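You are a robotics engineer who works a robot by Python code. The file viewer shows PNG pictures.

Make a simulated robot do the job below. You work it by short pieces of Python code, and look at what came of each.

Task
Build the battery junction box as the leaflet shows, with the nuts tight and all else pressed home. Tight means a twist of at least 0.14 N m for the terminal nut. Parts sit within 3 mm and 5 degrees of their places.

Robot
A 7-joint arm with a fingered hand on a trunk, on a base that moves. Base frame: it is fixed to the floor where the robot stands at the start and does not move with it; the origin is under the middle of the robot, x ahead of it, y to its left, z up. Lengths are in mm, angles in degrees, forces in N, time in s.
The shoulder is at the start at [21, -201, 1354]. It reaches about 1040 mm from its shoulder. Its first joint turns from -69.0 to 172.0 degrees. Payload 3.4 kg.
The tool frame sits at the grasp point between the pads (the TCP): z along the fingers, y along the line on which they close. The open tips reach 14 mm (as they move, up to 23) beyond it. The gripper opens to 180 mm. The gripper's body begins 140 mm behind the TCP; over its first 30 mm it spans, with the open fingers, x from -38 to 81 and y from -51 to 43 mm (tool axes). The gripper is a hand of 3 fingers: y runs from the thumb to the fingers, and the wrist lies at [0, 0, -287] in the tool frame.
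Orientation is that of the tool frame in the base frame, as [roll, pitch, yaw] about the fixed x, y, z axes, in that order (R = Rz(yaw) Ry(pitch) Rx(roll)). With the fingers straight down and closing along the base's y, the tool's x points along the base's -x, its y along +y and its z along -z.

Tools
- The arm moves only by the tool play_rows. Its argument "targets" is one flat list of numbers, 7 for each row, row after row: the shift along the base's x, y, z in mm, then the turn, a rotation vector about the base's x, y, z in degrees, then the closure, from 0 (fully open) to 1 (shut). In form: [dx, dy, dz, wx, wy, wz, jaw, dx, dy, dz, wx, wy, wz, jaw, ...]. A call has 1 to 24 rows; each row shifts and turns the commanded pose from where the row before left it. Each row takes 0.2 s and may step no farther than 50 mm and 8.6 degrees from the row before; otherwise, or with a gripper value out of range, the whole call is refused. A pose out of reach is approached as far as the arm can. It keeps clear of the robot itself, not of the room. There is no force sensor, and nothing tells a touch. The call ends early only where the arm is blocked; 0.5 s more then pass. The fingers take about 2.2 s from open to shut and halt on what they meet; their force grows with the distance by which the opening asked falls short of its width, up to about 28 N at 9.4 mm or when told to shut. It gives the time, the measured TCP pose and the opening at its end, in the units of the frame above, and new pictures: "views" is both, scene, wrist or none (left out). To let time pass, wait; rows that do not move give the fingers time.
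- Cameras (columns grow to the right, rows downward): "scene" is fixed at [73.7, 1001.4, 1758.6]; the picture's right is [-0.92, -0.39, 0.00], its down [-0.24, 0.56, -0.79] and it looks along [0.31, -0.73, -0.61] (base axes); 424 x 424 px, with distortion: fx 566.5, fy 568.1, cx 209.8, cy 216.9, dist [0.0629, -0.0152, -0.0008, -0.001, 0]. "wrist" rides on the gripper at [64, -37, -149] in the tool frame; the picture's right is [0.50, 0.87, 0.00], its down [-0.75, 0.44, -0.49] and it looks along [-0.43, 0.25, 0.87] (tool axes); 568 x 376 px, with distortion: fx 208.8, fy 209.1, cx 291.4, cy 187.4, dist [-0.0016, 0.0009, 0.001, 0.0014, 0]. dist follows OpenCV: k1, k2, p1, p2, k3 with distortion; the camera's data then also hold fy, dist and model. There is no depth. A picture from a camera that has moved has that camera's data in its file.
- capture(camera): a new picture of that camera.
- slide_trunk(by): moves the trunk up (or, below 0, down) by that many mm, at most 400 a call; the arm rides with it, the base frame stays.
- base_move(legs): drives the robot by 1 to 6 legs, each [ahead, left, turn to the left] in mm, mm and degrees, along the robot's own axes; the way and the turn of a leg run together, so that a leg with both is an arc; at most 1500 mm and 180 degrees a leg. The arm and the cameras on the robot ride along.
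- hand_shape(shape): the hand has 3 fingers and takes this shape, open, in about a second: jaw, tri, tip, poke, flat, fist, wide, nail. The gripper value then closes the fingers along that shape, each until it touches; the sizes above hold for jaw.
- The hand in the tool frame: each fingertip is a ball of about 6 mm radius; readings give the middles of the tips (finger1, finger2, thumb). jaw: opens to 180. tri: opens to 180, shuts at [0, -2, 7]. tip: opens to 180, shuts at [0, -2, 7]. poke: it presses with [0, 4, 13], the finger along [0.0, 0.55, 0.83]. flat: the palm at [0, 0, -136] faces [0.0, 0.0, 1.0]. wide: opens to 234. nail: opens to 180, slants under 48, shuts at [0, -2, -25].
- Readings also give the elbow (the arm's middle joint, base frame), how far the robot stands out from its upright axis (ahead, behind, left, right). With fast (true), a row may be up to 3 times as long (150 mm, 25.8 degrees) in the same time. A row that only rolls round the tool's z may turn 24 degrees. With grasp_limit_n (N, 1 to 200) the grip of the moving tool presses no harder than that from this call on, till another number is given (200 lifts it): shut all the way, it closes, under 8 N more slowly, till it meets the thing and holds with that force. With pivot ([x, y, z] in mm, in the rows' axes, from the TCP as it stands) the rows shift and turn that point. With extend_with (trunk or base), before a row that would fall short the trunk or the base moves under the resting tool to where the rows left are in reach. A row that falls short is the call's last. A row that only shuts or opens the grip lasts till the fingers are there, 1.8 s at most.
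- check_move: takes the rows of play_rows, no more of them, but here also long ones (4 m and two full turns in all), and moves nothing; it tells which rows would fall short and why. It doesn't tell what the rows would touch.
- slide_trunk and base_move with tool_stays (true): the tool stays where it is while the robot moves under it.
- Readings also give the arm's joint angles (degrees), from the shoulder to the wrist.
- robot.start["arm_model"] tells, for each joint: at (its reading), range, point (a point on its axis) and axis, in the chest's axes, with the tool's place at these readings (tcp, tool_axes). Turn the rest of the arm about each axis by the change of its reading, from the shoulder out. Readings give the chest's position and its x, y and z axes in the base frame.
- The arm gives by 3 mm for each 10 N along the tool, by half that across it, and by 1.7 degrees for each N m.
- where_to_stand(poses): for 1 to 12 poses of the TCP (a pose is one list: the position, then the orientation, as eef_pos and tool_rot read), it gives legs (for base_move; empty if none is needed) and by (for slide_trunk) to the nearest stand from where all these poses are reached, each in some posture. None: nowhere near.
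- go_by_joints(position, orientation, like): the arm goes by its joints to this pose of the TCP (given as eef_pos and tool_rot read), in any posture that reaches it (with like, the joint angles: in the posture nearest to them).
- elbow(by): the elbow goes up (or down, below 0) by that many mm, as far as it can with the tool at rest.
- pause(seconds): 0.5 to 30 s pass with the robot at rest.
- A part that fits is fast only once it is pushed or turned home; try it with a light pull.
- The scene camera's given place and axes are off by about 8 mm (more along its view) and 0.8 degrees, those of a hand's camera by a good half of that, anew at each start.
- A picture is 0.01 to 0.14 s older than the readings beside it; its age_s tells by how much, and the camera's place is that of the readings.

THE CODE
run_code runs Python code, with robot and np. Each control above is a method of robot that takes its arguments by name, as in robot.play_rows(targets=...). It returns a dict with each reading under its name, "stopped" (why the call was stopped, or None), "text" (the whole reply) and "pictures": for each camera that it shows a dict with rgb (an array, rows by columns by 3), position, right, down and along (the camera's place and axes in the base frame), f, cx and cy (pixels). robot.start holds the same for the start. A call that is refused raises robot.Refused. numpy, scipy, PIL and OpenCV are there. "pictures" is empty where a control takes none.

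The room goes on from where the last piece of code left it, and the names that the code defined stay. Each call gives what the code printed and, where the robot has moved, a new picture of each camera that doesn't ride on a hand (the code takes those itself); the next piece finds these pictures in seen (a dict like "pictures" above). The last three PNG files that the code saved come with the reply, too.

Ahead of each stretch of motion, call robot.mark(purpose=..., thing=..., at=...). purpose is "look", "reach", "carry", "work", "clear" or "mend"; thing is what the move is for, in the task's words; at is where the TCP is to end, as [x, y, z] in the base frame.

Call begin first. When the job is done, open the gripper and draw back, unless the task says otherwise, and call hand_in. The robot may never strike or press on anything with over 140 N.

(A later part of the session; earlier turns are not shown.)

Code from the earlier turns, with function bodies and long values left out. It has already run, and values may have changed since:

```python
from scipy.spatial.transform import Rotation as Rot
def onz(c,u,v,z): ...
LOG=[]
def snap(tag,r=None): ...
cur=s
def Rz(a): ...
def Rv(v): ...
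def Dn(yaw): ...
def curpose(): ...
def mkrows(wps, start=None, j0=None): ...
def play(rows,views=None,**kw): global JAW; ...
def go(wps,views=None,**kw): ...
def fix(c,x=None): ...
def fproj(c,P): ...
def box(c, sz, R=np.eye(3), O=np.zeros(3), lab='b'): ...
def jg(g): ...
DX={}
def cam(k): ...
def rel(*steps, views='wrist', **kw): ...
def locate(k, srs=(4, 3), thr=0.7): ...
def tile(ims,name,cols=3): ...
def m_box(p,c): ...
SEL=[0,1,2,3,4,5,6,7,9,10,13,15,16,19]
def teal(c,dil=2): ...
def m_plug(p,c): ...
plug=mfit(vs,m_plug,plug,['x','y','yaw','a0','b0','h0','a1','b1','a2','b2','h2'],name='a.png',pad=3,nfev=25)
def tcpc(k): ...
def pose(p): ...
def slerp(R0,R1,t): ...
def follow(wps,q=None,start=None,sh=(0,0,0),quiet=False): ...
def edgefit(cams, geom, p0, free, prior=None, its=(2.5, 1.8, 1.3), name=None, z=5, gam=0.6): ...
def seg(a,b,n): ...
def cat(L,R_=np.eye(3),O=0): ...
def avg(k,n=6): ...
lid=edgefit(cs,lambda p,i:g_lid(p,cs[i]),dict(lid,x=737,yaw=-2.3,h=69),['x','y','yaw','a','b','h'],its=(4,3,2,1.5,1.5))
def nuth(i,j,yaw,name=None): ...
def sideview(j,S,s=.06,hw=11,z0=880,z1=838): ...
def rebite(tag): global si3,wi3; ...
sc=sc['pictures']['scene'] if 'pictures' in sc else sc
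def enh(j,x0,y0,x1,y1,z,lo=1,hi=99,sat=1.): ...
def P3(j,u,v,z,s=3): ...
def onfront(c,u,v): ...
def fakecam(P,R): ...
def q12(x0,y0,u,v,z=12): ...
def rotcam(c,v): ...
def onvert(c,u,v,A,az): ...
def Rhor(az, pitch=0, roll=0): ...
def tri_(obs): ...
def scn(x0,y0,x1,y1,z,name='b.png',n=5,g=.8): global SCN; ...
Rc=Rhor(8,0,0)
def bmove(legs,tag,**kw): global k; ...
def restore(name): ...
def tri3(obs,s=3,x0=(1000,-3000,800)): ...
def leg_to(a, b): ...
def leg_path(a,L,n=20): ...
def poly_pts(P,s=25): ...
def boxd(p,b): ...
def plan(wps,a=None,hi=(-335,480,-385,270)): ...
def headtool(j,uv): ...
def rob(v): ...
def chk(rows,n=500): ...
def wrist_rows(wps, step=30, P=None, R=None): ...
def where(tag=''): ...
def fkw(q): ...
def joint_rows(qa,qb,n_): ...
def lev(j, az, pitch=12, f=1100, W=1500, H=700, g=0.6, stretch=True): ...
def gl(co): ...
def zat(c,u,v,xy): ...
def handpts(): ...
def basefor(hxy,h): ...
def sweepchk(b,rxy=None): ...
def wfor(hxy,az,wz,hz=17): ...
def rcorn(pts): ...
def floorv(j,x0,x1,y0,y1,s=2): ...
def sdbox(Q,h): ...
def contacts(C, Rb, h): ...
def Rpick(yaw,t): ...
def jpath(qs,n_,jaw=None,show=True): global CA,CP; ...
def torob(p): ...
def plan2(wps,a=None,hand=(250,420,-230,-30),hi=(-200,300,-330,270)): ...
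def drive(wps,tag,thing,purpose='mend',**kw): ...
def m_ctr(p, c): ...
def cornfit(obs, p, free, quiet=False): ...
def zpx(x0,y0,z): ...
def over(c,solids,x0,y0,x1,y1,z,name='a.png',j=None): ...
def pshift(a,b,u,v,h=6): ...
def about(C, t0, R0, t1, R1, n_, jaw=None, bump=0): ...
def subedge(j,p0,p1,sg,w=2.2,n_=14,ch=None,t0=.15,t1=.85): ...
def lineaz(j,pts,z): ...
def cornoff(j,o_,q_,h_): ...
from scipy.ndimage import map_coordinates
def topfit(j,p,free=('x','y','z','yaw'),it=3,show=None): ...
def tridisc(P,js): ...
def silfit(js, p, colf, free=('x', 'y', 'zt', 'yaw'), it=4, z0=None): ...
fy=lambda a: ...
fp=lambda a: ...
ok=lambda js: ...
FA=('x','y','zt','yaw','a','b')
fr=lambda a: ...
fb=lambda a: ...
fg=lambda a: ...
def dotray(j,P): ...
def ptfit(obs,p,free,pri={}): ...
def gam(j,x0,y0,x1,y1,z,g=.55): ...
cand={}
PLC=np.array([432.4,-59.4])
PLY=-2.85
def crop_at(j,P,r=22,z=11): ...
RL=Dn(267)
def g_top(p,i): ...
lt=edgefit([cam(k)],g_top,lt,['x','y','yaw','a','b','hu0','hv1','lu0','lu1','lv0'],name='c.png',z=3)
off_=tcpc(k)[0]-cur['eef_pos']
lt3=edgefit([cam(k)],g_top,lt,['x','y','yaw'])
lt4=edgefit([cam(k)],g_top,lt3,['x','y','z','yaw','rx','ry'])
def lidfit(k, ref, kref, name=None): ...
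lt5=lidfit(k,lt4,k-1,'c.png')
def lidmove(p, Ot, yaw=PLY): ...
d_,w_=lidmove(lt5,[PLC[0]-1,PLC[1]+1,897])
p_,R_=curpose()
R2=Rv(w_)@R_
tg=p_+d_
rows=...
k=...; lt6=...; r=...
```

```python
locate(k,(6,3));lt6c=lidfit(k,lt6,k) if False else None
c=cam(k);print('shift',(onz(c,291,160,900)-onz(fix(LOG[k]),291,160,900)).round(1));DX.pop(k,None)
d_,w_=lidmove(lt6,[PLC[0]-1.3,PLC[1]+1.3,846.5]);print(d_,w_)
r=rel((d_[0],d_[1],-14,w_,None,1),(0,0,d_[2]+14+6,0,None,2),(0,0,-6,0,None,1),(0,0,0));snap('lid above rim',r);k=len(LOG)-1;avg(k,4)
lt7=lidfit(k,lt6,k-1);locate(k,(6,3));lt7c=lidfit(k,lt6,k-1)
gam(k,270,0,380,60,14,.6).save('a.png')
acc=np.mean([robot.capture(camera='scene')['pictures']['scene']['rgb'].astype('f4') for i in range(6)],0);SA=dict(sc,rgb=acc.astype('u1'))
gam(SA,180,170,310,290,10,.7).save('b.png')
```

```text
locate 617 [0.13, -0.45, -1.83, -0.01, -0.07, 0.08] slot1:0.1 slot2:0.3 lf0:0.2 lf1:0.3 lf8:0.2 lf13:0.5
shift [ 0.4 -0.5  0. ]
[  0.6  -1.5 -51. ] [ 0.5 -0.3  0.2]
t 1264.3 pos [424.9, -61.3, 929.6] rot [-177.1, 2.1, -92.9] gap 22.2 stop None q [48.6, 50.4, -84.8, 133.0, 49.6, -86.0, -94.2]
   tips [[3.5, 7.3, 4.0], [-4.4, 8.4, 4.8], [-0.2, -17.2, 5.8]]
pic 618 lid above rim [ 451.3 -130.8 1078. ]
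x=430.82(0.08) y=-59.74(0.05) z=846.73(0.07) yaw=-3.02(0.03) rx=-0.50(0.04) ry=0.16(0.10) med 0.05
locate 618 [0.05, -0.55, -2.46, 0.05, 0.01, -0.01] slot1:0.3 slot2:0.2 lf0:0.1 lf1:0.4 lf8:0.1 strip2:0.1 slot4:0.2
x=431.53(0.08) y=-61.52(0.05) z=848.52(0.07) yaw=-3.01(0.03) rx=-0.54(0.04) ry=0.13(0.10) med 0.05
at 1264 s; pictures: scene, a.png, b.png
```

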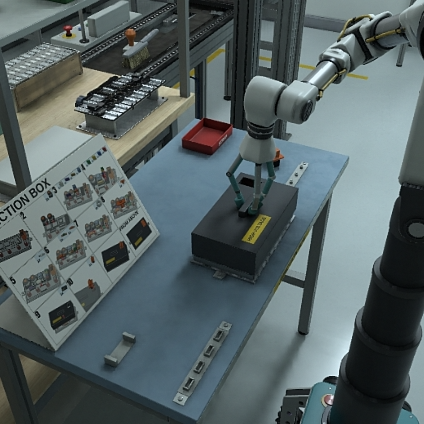

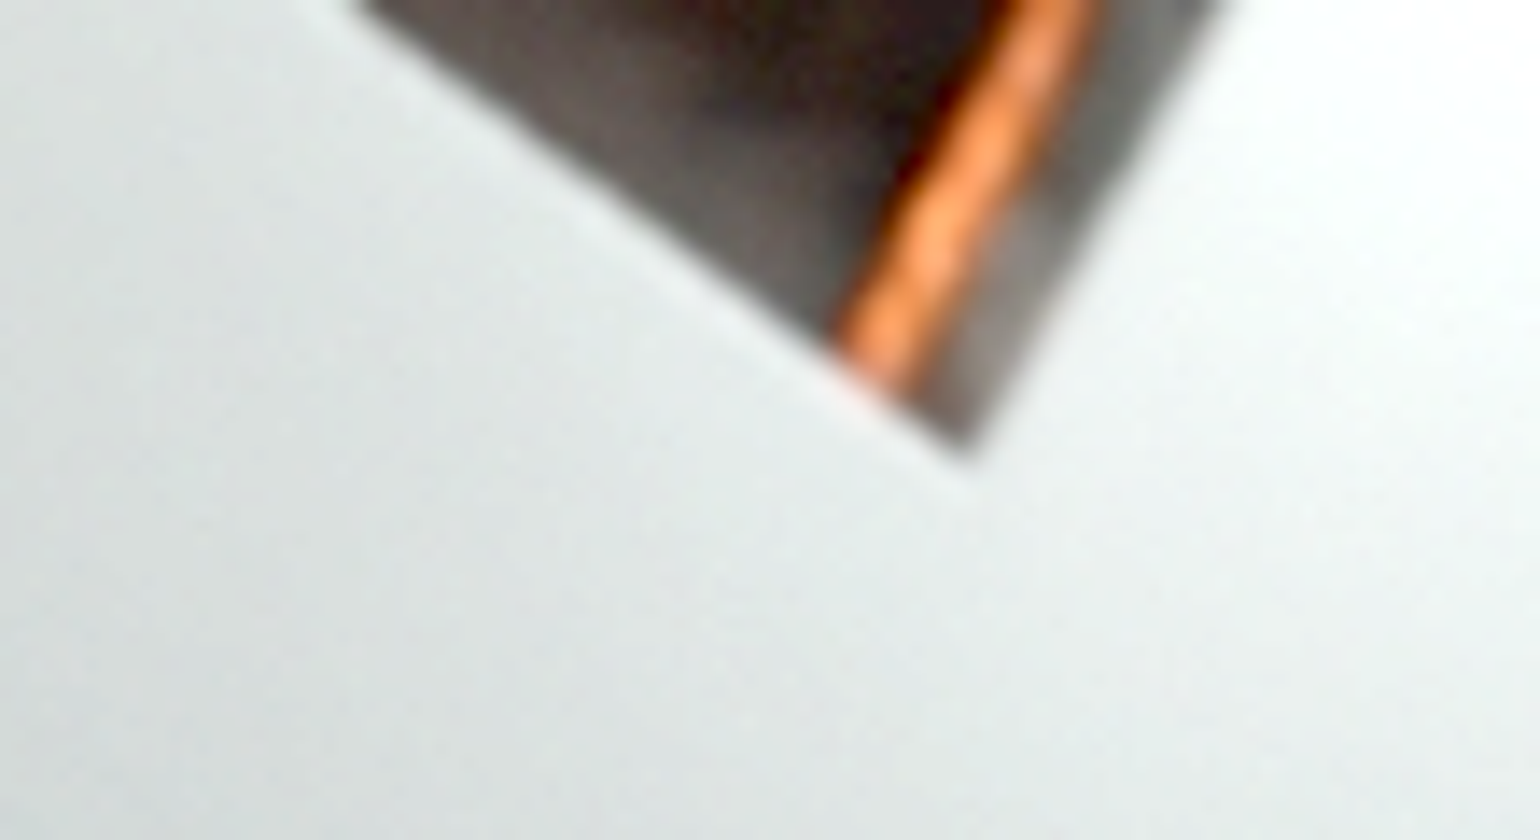

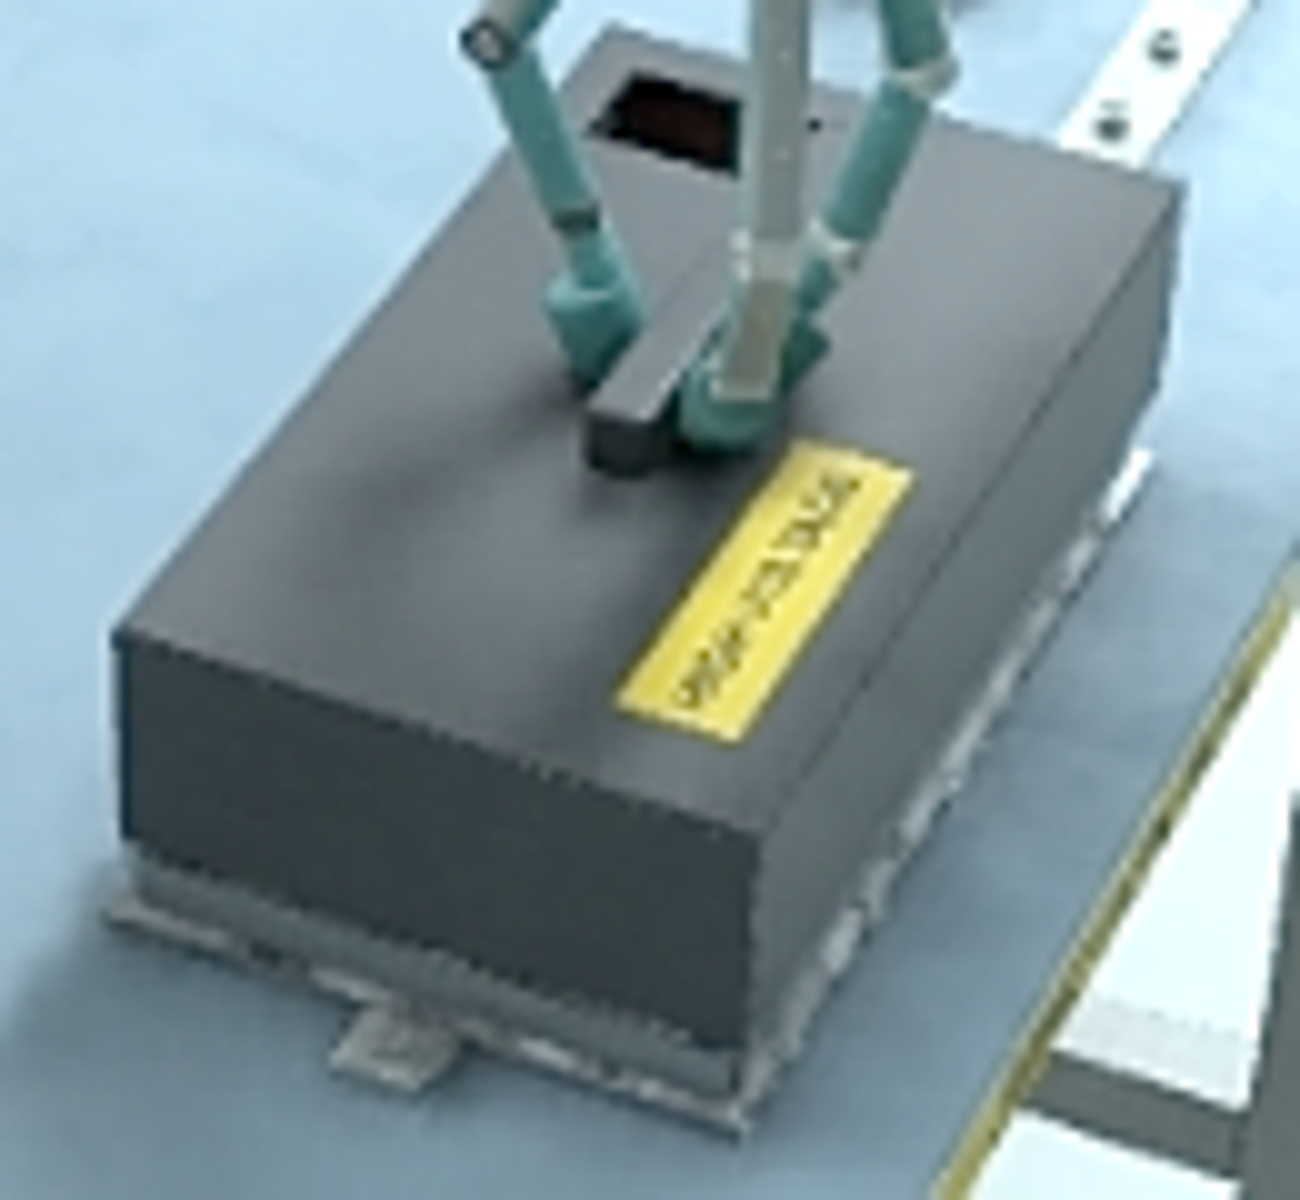

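```python
Zq=zpx(270,0,14);c=cam(k);Rl_,Ol_=pose(lt7c)
for u in ((1045,10),(965,160),(878,350)):
    P=onz(c,*Zq(*u),885);print('wall centre: world',P.round(1),'plate frame',(Rz(-PLY)[:2,:2]@(P[:2]-PLC)).round(1),'lid frame',(Rl_.T@(P-Ol_)).round(1))
# plate and socket from many earlier views
def g_plate(p,i):
    R_,O=pose(p);a,b=p['a']/2,p['b']/2;c=EC[i];L=[];cp=R_.T@(c['position']-O)
    for ax,s in ((0,-1),(0,1),(1,-1),(1,1)):
        lim=(a,b)[ax];o=(b,a)[ax];dist=s*cp[ax]-lim
        if not -45<dist<3: continue
        for t0,t1 in ((-o+3,-22),(22,o-3)):
            A=[s*lim,t0,0] if ax==0 else [t0,s*lim,0];B=[s*lim,t1,0] if ax==0 else [t1,s*lim,0];L.append(seg(A,B,12))
    if not L: L=[seg((0,0,-500),(1,0,-500),2)]
    return cat(L,R_,O)
js=sorted({j for L in cand.values() for _,j,_ in L[:14]});EC=[cam(j) for j in js]
def g_plate2(p,i):
    R_,O=pose(p);P,T=g_plate(dict(p,x=0,y=0,z=0,yaw=0,a=2,b=2),i) if False else (None,None)
    return cat([seg([s*p['a']/2,t0,0] if ax==0 else [t0,s*p['b']/2,0],[s*p['a']/2,t1,0] if ax==0 else [t1,s*p['b']/2,0],12) for ax,s,t0,t1 in SEL[i]],R_,O)
SEL=[];EC2=[]
for c in EC:
    cp=Rz(-PLY)@(c['position']-[PLC[0],PLC[1],0]);s_=[]
    for ax,s in ((0,-1),(0,1),(1,-1),(1,1)):
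        lim=(85,145)[ax];o=(145,85)[ax]
        if -35<s*cp[ax]-lim<3: s_+=[(ax,s,-o+3,-22)] if cp[1-ax]<0 else [(ax,s,22,o-3)]
    if s_: SEL.append(s_);EC2.append(c)
pl_=edgefit(EC2,g_plate2,dict(x=PLC[0],y=PLC[1],z=825.3,yaw=PLY,a=170,b=290),['x','y','yaw','a','b'],its=(2.2,1.5));print(len(EC2))
def g_sk(p,i):
    R_,O=pose(p);a,b=p['a']/2,p['b']/2;cp=R_.T@(EC3[i]['position']-O);L=[]
    return cat([seg((s*a,-b+3,0),(s*a,b-3,0),8) if ax==0 else seg((-a+3,s*b,0),(a-3,s*b,0),12) for ax,s in SEL3[i]],R_,O)
sk2=silfit(ok(list(range(109,420,2))+[547,562,571,592,597,612]),dict(x=466.5,y=-169.5,zt=885,yaw=-2.85,a=51,b=31),lambda a:a[...,0]-a[...,2],FA)
print('socket in plate frame',(Rz(-pl_['yaw'])[:2,:2]@(np.array([sk2['x'],sk2['y']])-[pl_['x'],pl_['y']])).round(1))
```

```text
wall centre: world [ 444.4 -174.7  885. ] plate frame [  17.7 -114.5] lid frame [  18.7 -112.6   35.5]
wall centre: world [ 444.7 -168.1  885. ] plate frame [  17.7 -108. ] lid frame [  18.7 -106.1   35.5]
wall centre: world [ 444.4 -159.7  885. ] plate frame [ 17.  -99.6] lid frame [ 18.  -97.8  35.6]
x=432.30(0.04) y=-59.65(0.03) yaw=-2.87(0.02) a=169.02(0.08) b=290.06(0.06) med 0.18
51
{'x': 466.64, 'y': -169.98, 'zt': 884.58, 'yaw': -2.8, 'a': 50.94, 'b': 31.0} views 64 [132, 116, 220, 192] med 0.37
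socket in plate frame [  39.8 -108.5]
at 1264 s; pictures: none, as the robot has not moved
```

```python
print(sc['position'],sc.keys())
def g_lidS(p,i):
    R_,O=pose(p);a,b,h=p['a']/2,p['b']/2,p['h']
    L=[seg((a,-b+4,h),(a,b-4,h),50),seg((-a+4,-b,h),(a-4,-b,h),30),seg((a,b,4),(a,b,h-4),20),seg((-a,-b,4),(-a,-b,h-4),16),seg((-a,b,4),(-a,b,h-4),16),seg((-a+4,b,h),(a-4,b,h),30)]
    L+=[seg((p['lu0'],p['lv0']+3,h),(p['lu0'],p['lv1']-3,h),20),seg((p['lu1'],p['lv0']+3,h),(p['lu1'],p['lv1']-3,h),20),seg((p['lu0']+3,p['lv1'],h),(p['lu1']-3,p['lv1'],h),8),seg((p['lu0']+3,p['lv0'],h),(p['lu1']-3,p['lv0'],h),8)]
    return cat(L,R_,O)
ls=edgefit([SA],g_lidS,dict(lt7,z=847.3),['x','y','yaw'],its=(2,1.5,1.2),name='a.png',z=9)
plb=dict(x=432.3,y=-59.65,z=819.5,yaw=-2.87,a=170,b=290,h=5.8);wl=dict(plb,z=825.3,a=158,b=278,h=16)
over(SA,[(m_box(plb,SA),'red'),(m_box(wl,SA),'cyan'),(m_box(dict(ls,a=166,b=286),SA),'yellow')],185,225,305,290,15,'b.png')
c=cam(617);over(c,[([box((0,0,0),(51,31,59.3),Rz(-2.85),np.array([466.64,-169.98,825.3])),box((0,0,0),(45,25,59.3),Rz(-2.85),np.array([466.64,-169.98,825.3]))],'cyan')],270,0,380,60,14,'c.png')
```

```text
[  73.7 1001.4 1758.6] dict_keys(['position', 'right', 'down', 'along', 'f', 'cx', 'cy', 'fy', 'dist', 'model', 'age_s', 'rgb'])
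x=430.63(0.30) y=-64.18(0.61) yaw=-3.06(0.09) med 0.00
at 1264 s; pictures: a.png, b.png, c.png
```

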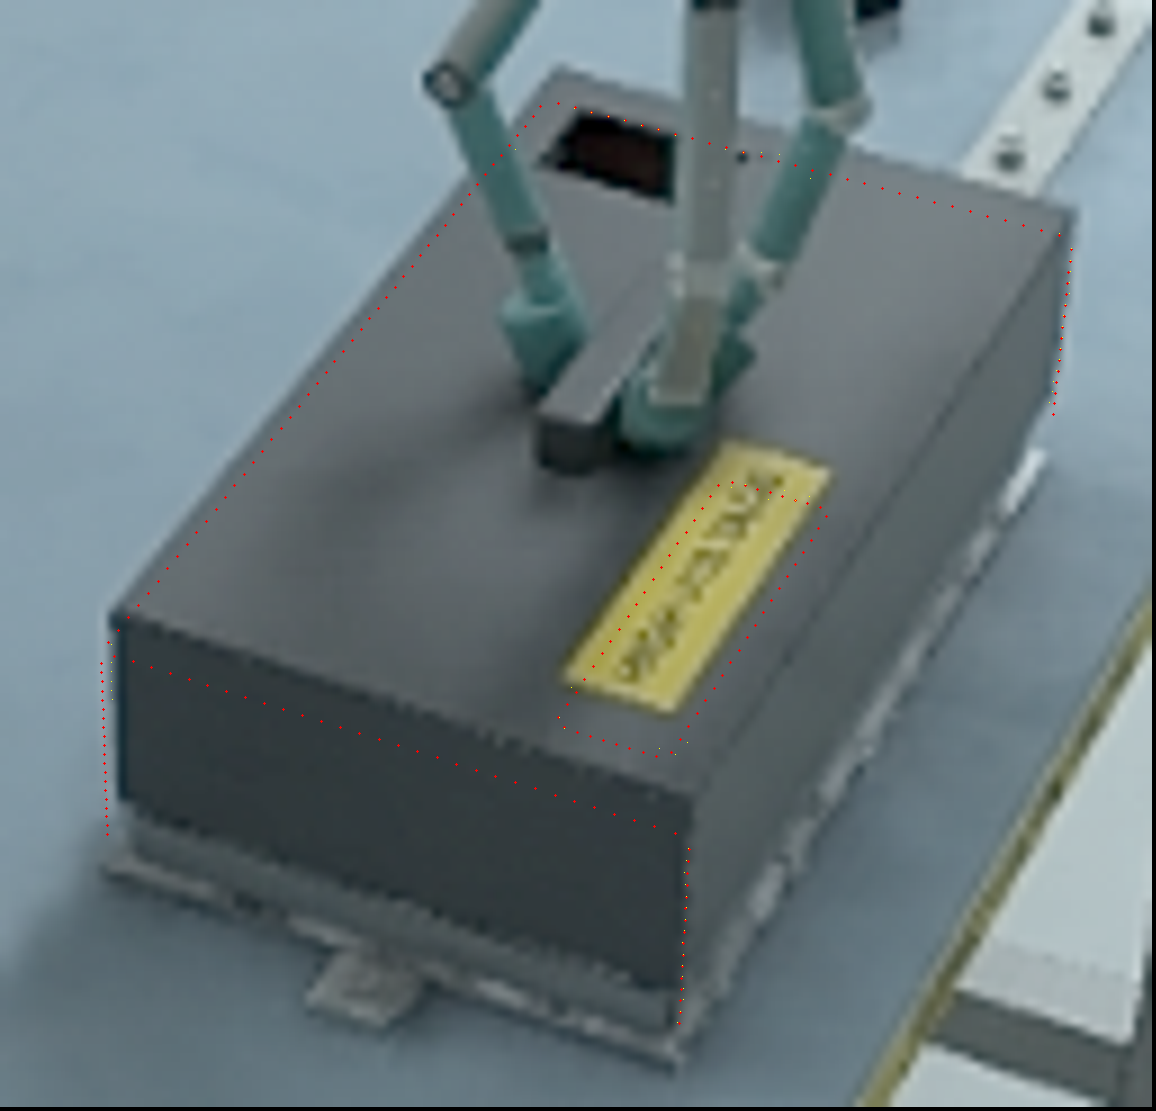

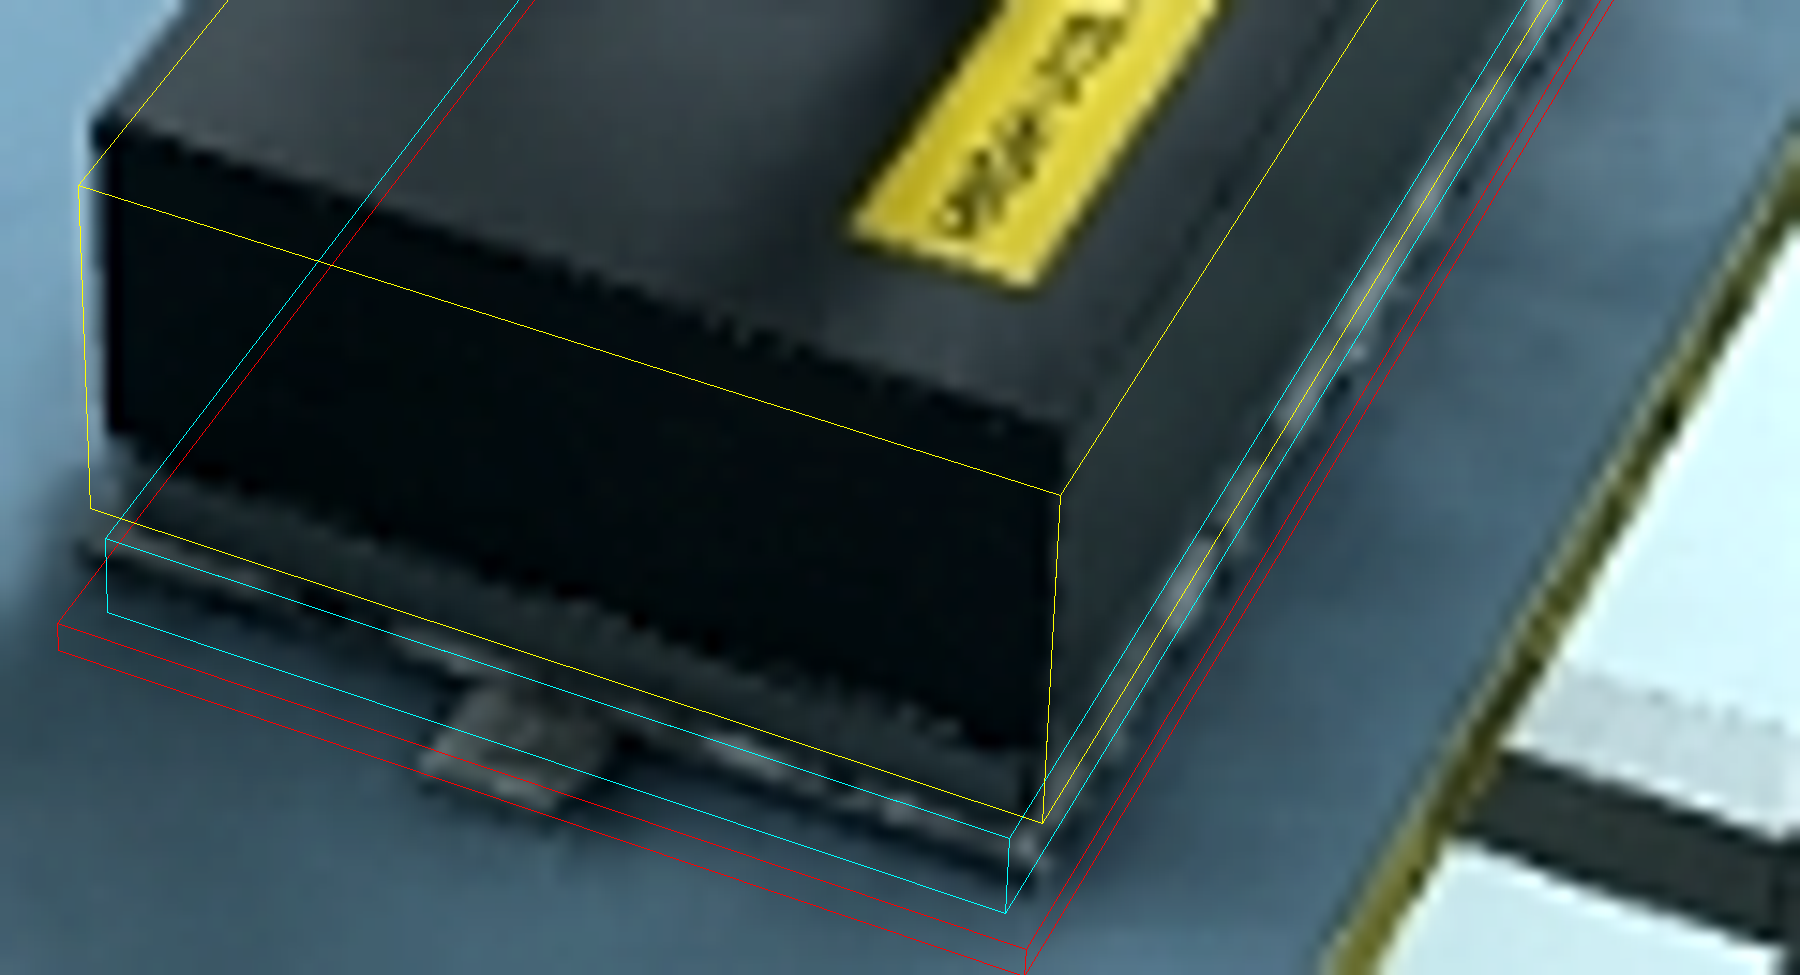

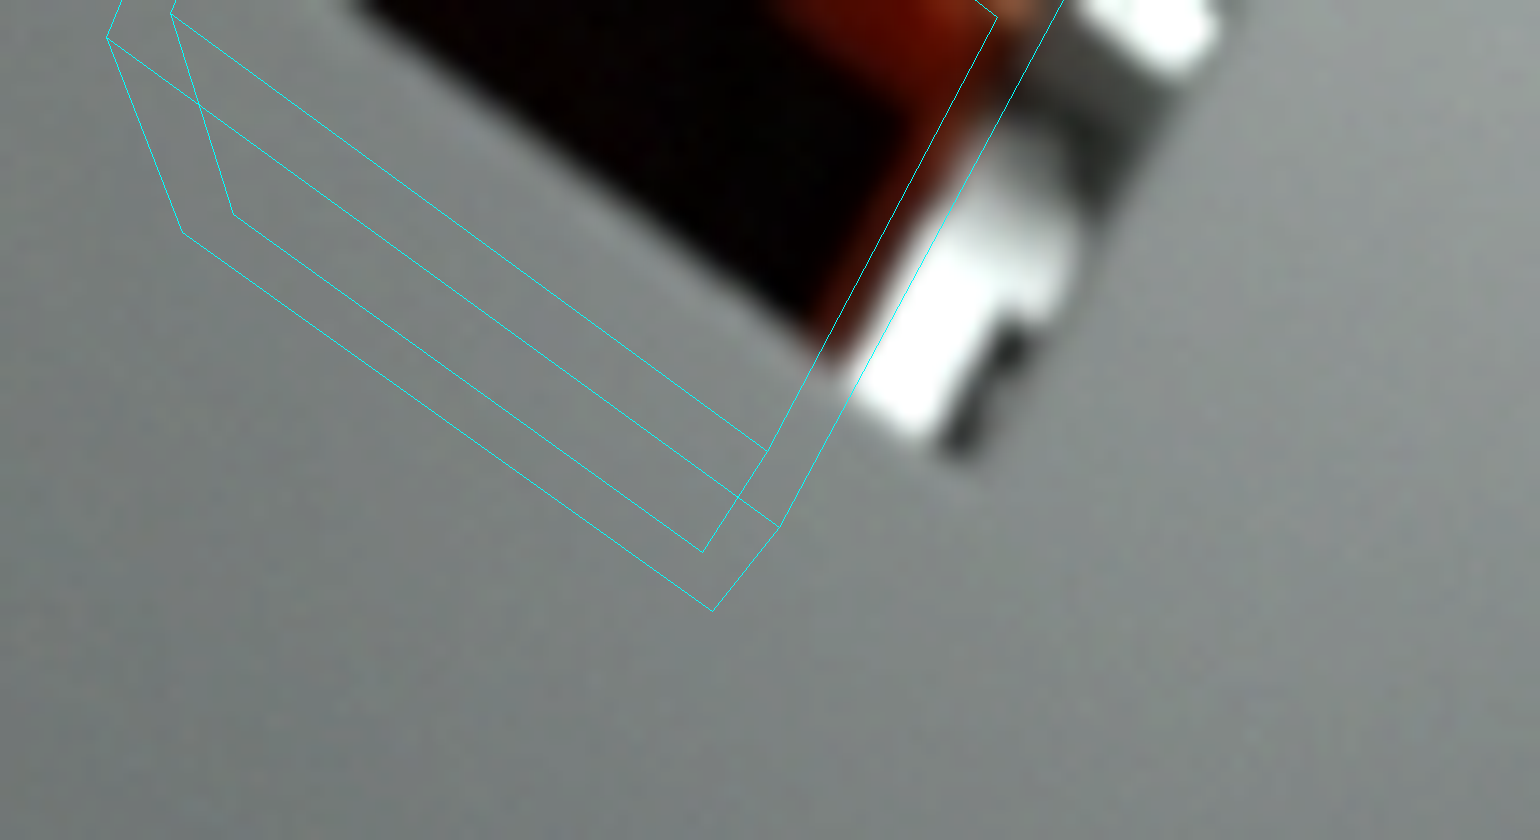

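```python
DX.pop(k,None)
d_,w_=lidmove(lt7,[lt7['x']+2.3,lt7['y']+1.7,lt7['z']-2.5]);print(d_,w_)
r=rel((d_[0],d_[1],d_[2],w_,None,2),(0,0,0));snap('lid at rim',r);k=len(LOG)-1;avg(k,4)
lt8=lidfit(k,lt7,k-1);locate(k,(6,3));lt8c=lidfit(k,lt7,k-1)
gam(k,270,0,380,60,14,.6).save('a.png')
def sockwall(k,lt,ys=(4,10,16,22)):
    c=cam(k);Rl_,Ol_=pose(lt);o=[]
    for y in ys:
        a=c['rgb'][y,315:365].astype(float);s=np.clip(a[:,0]-a[:,2],0,None);w=np.clip(s-.4*s.max(),0,None);u=315+(w@np.arange(len(w)))/w.sum()
        P=onz(c,u,y,884.6);o.append(Rl_.T@(P-Ol_))
    print('socket wall in lid frame',np.round(o,1)[:,:2].tolist())
sockwall(k-1,lt7);sockwall(k,lt8c)
```

```text
[ 2.   1.  -2.5] [ 0.5 -0.2  0.2]
t 1264.9 pos [427.1, -60.0, 926.8] rot [-177.0, 2.7, -92.9] gap 22.2 stop None q [48.2, 50.6, -84.8, 132.7, 49.3, -85.0, -94.6]
   tips [[3.5, 7.3, 4.0], [-4.4, 8.4, 4.8], [-0.2, -17.2, 5.8]]
pic 619 lid at rim [ 452.1 -131.3 1074.7]
x=432.72(0.08) y=-57.90(0.07) z=843.98(0.07) yaw=-3.00(0.04) rx=0.20(0.05) ry=-0.09(0.10) med 0.04
locate 619 [0.1, -0.58, -2.13, -0.03, -0.0, 0.05] slot1:0.3 slot2:0.2 lf0:0.1 lf1:0.6 lf8:0.1 slot4:0.1
x=433.15(0.08) y=-59.30(0.07) z=845.55(0.07) yaw=-3.04(0.04) rx=0.22(0.05) ry=-0.05(0.10) med 0.04
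socket wall in lid frame [[18.2, -110.3], [18.1, -106.7], [18.1, -102.9], [17.9, -99.2]]
socket wall in lid frame [[16.9, -110.7], [16.6, -107.2], [22.7, -100.1], [17.4, -99.3]]
at 1265 s; pictures: scene, a.png
```

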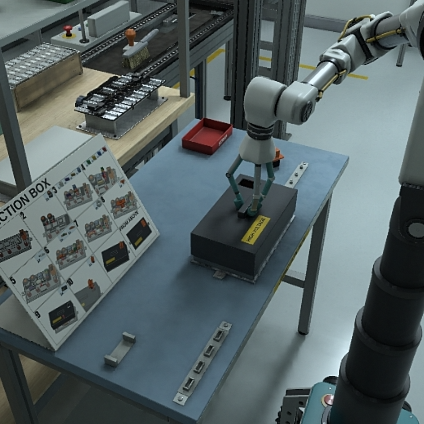

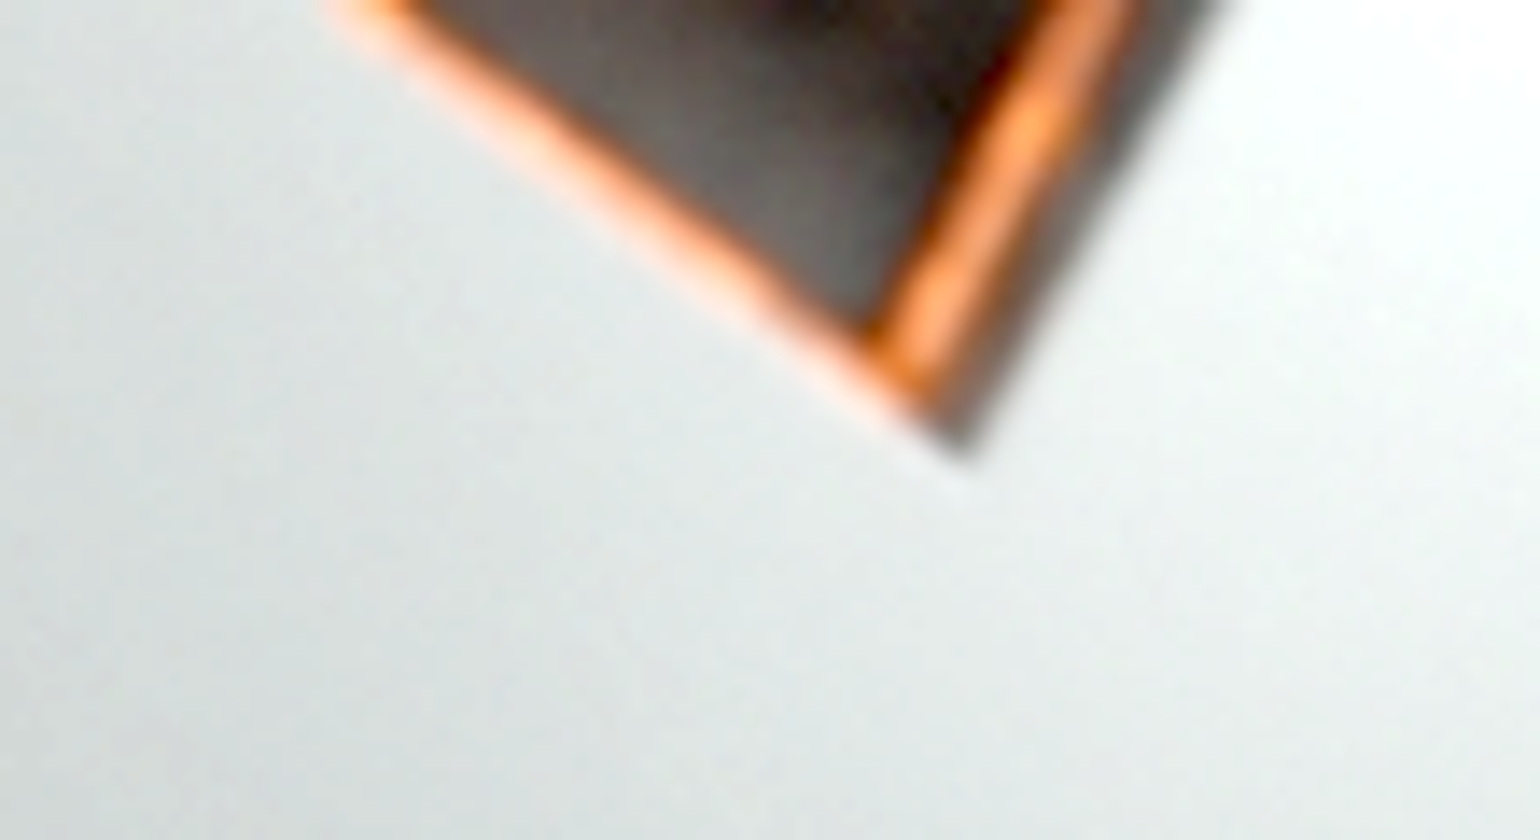

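```python
def sockoff(k,lt):
    c=cam(k);Rl_,Ol_=pose(lt);im=c['rgb'].astype('f4');s=im[...,0]-im[...,2];W=lambda u,v:Ol_+Rl_@[u,v,884.6-Ol_[2]]
    def prof(pts):
        return map_coordinates(s,fproj(c,np.array(pts)).T[::-1],order=1)
    t=np.arange(-7,7.01,.2)
    pu=np.mean([prof([W(16+x,v) for x in t]) for v in np.arange(-110,-101,1.)],0);pv=np.mean([prof([W(u,-95+x) for x in t]) for u in np.arange(24,42,1.)],0)
    def ed(p):
        m=(p.max()+np.percentile(p,10))/2;i=np.nonzero(p>m)[0];return t[i[0]]-.1,t[i[-1]]+.1
    a=ed(pu);b=ed(pv);print('x wall %.1f..%.1f (want 14.3..17.3)  y wall from %.1f (want -96.0) to %.1f'%(16+a[0],16+a[1],-95+b[0],-95+b[1]))
sockoff(k,lt8c)
```

```text
x wall 14.7..18.5 (want 14.3..17.3)  y wall from -97.5 (want -96.0) to -95.1
at 1265 s; pictures: none, as the robot has not moved
```

```python
r=rel((0.4,-0.8,-1.5,0.15,None,1),(0,0,-7.5,0,None,3),(0,0,0));snap('lid entering',r);k=len(LOG)-1;avg(k,3)
locate(k,(6,3));lt9=lidfit(k,lt8c,k-1);sockoff(k,lt9)
gam(k,270,0,380,60,14,.6).save('a.png')
```

```text
t 1266.1 pos [429.7, -59.1, 918.7] rot [-177.1, 2.7, -92.5] gap 22.2 stop None q [48.9, 50.6, -86.1, 131.7, 49.2, -83.6, -95.1]
   tips [[3.5, 7.3, 4.0], [-4.4, 8.4, 4.8], [-0.2, -17.2, 5.8]]
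pic 620 lid entering [ 455.4 -131.9 1067.1]
locate 620 [0.55, -0.28, -1.61, -0.06, -0.0, -0.03] slot1:0.1 slot2:0.3 lf0:0.4 lf1:0.2 lf8:0.2 strip2:0.3 slot4:0.0
x=433.52(0.07) y=-60.13(0.05) z=837.65(0.07) yaw=-2.87(0.03) rx=-0.23(0.04) ry=0.88(0.09) med 0.05
x wall 13.7..17.1 (want 14.3..17.3)  y wall from -96.7 (want -96.0) to -94.1
at 1266 s; pictures: scene, a.png
```

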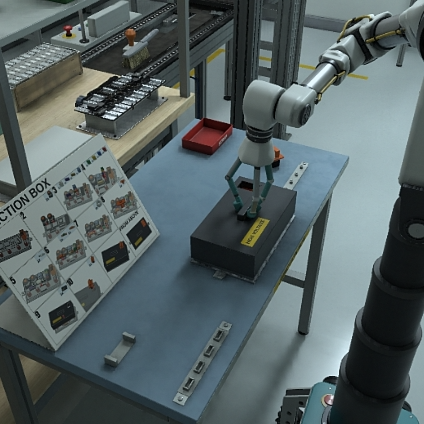

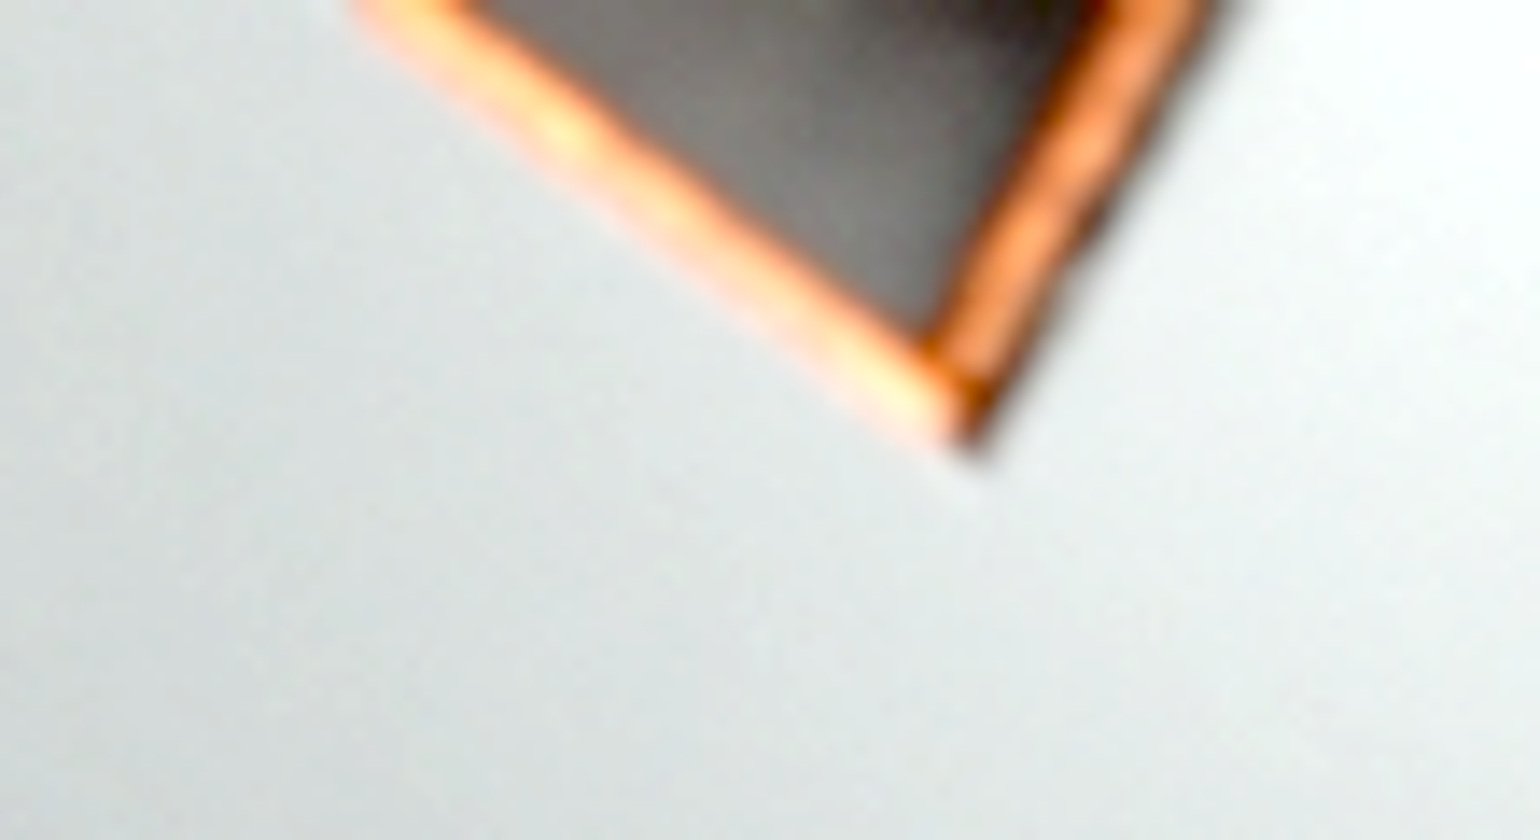

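```python
r=rel((-1.2,0,-3,0,None,1),(0,0,-6,0,None,2),(0,0,0));snap('lid down',r);k=len(LOG)-1;avg(k,3)
locate(k,(6,3));lt10=lidfit(k,lt9,k-1);sockoff(k,lt10)
DXk=DX.pop(k,None);lidfit(k,lt9,k-1);DX[k]=DXk
```

```text
t 1267.0 pos [426.7, -60.5, 909.4] rot [-177.1, 2.8, -92.4] gap 22.2 stop None q [48.1, 50.4, -86.7, 131.0, 48.0, -82.8, -95.2]
   tips [[3.5, 7.3, 4.0], [-4.4, 8.4, 4.8], [-0.2, -17.2, 5.8]]
pic 621 lid down [ 453.4 -132.5 1057.8]
locate 621 [-0.17, -0.13, -0.29, 0.01, -0.03, 0.03] slot1:0.2 slot2:0.1 lf1:0.1 lf8:0.1 slot4:0.1
x=432.87(0.08) y=-59.14(0.05) z=827.68(0.08) yaw=-2.76(0.03) rx=-0.00(0.05) ry=0.08(0.10) med 0.05
x wall 14.1..17.9 (want 14.3..17.3)  y wall from -96.5 (want -96.0) to -93.7
x=432.53(0.08) y=-58.99(0.05) z=827.49(0.08) yaw=-2.72(0.03) rx=-0.00(0.05) ry=0.09(0.10) med 0.05
at 1267 s; pictures: scene
```

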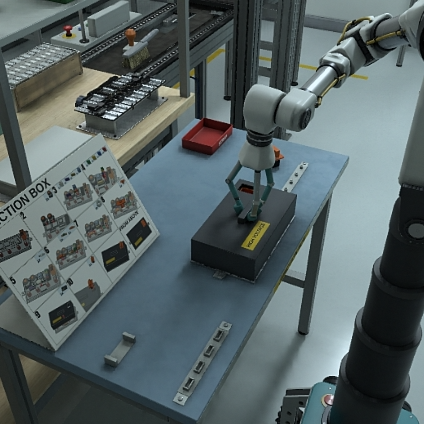

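```python
robot.mark(purpose='work',thing='lid',at=[426.7,-60.5,906])
def lidstate(tag,r,ref):
    global k
    snap(tag,r);k=len(LOG)-1;avg(k,3);locate(k,(6,3));q=lidfit(k,ref,k-1);sockoff(k,q);return q
r=rel((0,0,-6.5,0,None,2),(0,0,0));lt11=lidstate('lid press a',r,lt10)
r=rel((0,0,-9,0,None,3),(0,0,0));lt12=lidstate('lid press b',r,lt11)
```

```text
t 1267.7 pos [428.4, -60.3, 907.9] rot [-176.9, 2.9, -92.4] gap 22.5 stop None q [47.9, 50.4, -86.8, 130.6, 47.6, -82.4, -95.4]
   tips [[3.5, 7.3, 4.0], [-4.4, 8.4, 4.8], [-0.2, -17.2, 5.8]]
pic 622 lid press a [ 451.7 -132.1 1055.1]
locate 622 [-0.35, -0.74, -1.42, 0.08, -0.11, 0.02] slot1:0.2 slot2:0.2 lf1:0.3 lf8:0.2 strip2:0.2 slot4:0.3
x=432.21(0.08) y=-59.54(0.06) z=826.63(0.07) yaw=-2.81(0.03) rx=0.01(0.05) ry=0.08(0.11) med 0.03
x wall 13.9..17.7 (want 14.3..17.3)  y wall from -96.1 (want -96.0) to -93.5
t 1268.6 pos [428.6, -60.1, 906.7] rot [-176.2, 2.9, -92.5] gap 24.2 stop None q [47.6, 50.3, -86.9, 130.2, 46.8, -81.9, -95.6]
   tips [[3.7, 9.3, 3.6], [-4.2, 9.4, 3.0], [-0.4, -16.0, 4.3]]
pic 623 lid press b [ 452.6 -133.1 1054.4]
locate 623 [-0.84, -0.04, -0.52, -0.11, -0.03, 0.03] slot1:0.3 slot2:0.5 lf1:0.3 lf8:0.4 strip2:0.4 slot4:0.0
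x=432.99(0.08) y=-59.48(0.05) z=826.62(0.08) yaw=-2.69(0.03) rx=-0.04(0.04) ry=0.13(0.11) med 0.05
x wall 14.1..17.9 (want 14.3..17.3)  y wall from -96.1 (want -96.0) to -93.5
at 1269 s; pictures: scene
```

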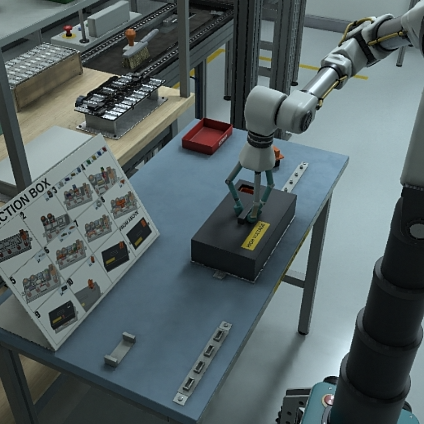

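```python
r=rel((0,0,14,0,None,3),(0,0,0));lt13=lidstate('lid unloaded',r,lt12)
r=rel((0,0,4.0,0,None,2),(0,0,0));lt14=lidstate('lid pull',r,lt13)
for j,q in ((621,lt10),(622,lt11),(623,lt12),(624,lt13),(625,lt14)):
    c=cam(j);print(j,'camera above lid',round(c['position'][2]-q['z'],2),'cam z',c['position'][2].round(1),LOG[j]['eef'][2])
```

```text
t 1269.6 pos [427.2, -61.0, 908.9] rot [-177.0, 2.8, -92.6] gap 23.1 stop None q [47.9, 50.5, -86.7, 130.8, 47.7, -82.6, -95.3]
   tips [[3.7, 8.1, 4.1], [-4.4, 8.0, 3.9], [0.1, -16.1, 5.3]]
pic 624 lid unloaded [ 453.5 -133.2 1055.5]
locate 624 [-0.5, -0.25, -1.41, -0.02, -0.08, -0.0] slot1:0.2 slot2:0.2 lf1:0.4 lf8:0.2 strip2:0.3 slot4:0.1
x=432.91(0.07) y=-60.24(0.05) z=826.83(0.07) yaw=-2.76(0.03) rx=-0.01(0.04) ry=0.19(0.09) med 0.04
x wall 13.9..17.9 (want 14.3..17.3)  y wall from -96.1 (want -96.0) to -93.5
t 1270.3 pos [427.5, -61.0, 908.7] rot [-177.2, 2.8, -92.5] gap 22.6 stop None q [48.0, 50.5, -86.7, 131.0, 48.0, -82.7, -95.4]
   tips [[3.7, 8.1, 4.1], [-4.4, 8.0, 3.9], [0.1, -16.1, 5.3]]
pic 625 lid pull [ 454.  -132.7 1056.9]
locate 625 [0.22, -0.25, -0.43, -0.01, 0.04, -0.05] slot1:0.2 slot2:0.4 lf1:0.4 lf8:0.4 strip2:0.3 slot4:0.2
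x=432.55(0.08) y=-59.50(0.05) z=826.55(0.08) yaw=-2.75(0.03) rx=-0.03(0.05) ry=0.08(0.10) med 0.02
x wall 14.1..17.9 (want 14.3..17.3)  y wall from -96.1 (want -96.0) to -93.5
621 camera above lid 225.81 cam z 1053.5 909.4
622 camera above lid 224.83 cam z 1051.5 907.9
623 camera above lid 223.74 cam z 1050.4 906.7
624 camera above lid 225.28 cam z 1052.1 908.9
625 camera above lid 226.08 cam z 1052.6 908.7
at 1270 s; pictures: scene
```

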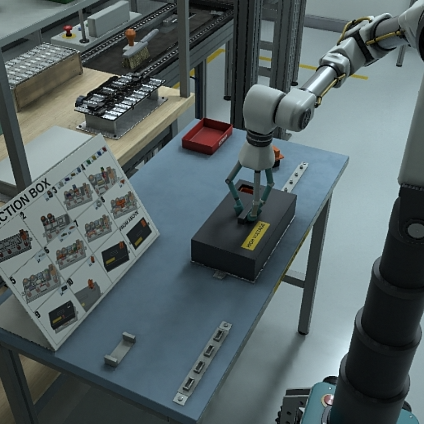

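```python
L=[]
P=np.array([484.2,-427.2,850])
for j in ok(range(0,len(LOG))):
    c=cam(j);d=np.linalg.norm(P-c['position'])
    if (P-c['position'])@c['along']<50 or d>330: continue
    uv=fproj(c,P)[0]
    if 40<uv[0]<528 and 35<uv[1]<340:
        u,v=uv.astype(int)
        if teal(LOG[j],1)[max(0,v-30):v+30,max(0,u-30):u+30].mean()<.03: L.append((int(d),j,(c['position']-P).round().astype(int).tolist()))
print(len(L));[print(l) for l in sorted(L)[:60:3]]
js=[l[1] for l in sorted(L)[:60:10]];ims=[]
for j in js:
    c,x0,y0=crop_at(j,P,55);x0=max(0,min(x0,458));y0=max(0,min(y0,266));ims.append(over(c,[(m_plug(plug,c),'cyan')],x0,y0,x0+110,y0+110,5,None))
print(js);tile(ims,'a.png',3)
```

```text
5
(209, 603, [106, 38, 177])
(289, 40, [-162, -93, 222])
[603]
at 1270 s; pictures: a.png
```

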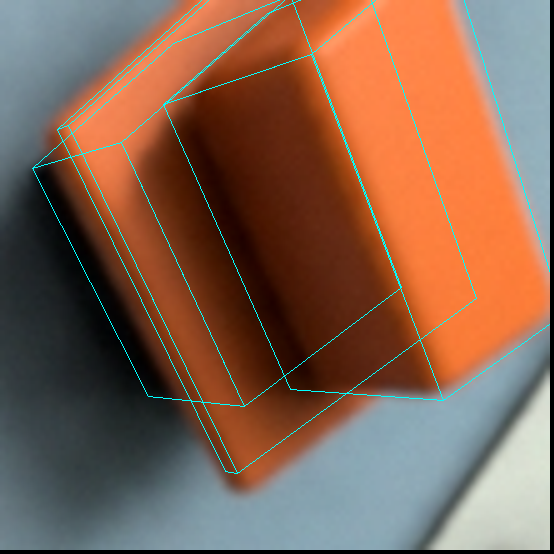

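```python
robot.mark(purpose='clear',thing='lid',at=[430,-65,942])
r=rel((0,0,-3.5,0,jg(24),1),(0,0,0,0,jg(40),1),(0,0,34,0,None,2),grasp_limit_n=15)
RG_=Dn(144.3);hov=np.array([484.2,-427.2,915])+RG_@[0,4.5,0]
robot.mark(purpose='reach',thing='orange plug',at=[float(v) for v in hov])
rows=mkrows([((465,-290,950),Dn(185),jg(40)),(hov+[-2,12,20],Dn(150),None),(hov,RG_,None)])+[[0]*6+[jg(40)]]
follow([('a',(465,-290,950),Dn(185)),('b',hov,RG_),('c',hov-[0,0,50],RG_),('d',(466,-170,960),Dn(177)),('e',(466,-170,910),Dn(177))])
if chk(rows):
    r=play(rows,'wrist');snap('over plug',r);k=len(LOG)-1;avg(k,3)
    over(cam(k),[(m_plug(plug,cam(k)),'cyan')],200,60,380,220,8,'a.png')
```

```text
t 1272.2 pos [426.6, -59.7, 942.4] rot [-177.0, 2.8, -92.5] gap 39.6 stop None q [50.5, 51.5, -84.7, 134.5, 51.5, -85.7, -94.4]
   tips [[23.7, 14.5, 8.0], [-22.9, 13.3, 7.2], [0.6, -25.7, 7.6]]
  a            [ 46.  74. -71. 123.  67. -76. -45.] err 0.0
  b            [ 43.  77. -70. 104.  74. -68. -26.] err 0.0
  c            [ 40.  73. -72.  99.  71. -63. -26.] err 0.0
  d            [ 49.  62. -73. 128.  63. -85. -22.] err 0.0
  e            [ 45.  60. -76. 123.  57. -81. -23.] err 0.0
17 every row is in reach
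fingertips at the last pose, as now bent (base frame): [[476.0, -398.0, 908.0], [513.0, -427.0, 908.0], [472.0, -445.0, 908.0]]
t 1276.0 pos [487.0, -424.0, 915.8] rot [-179.8, -0.2, 144.1] gap 39.5 stop None q [43.4, 77.3, -69.7, 105.6, 73.0, -68.8, -23.8]
   tips [[23.7, 14.5, 8.0], [-22.9, 13.3, 7.2], [0.6, -25.7, 7.6]]
pic 626 over plug [ 413.5 -416.1 1065. ]
at 1276 s; pictures: scene, a.png
```

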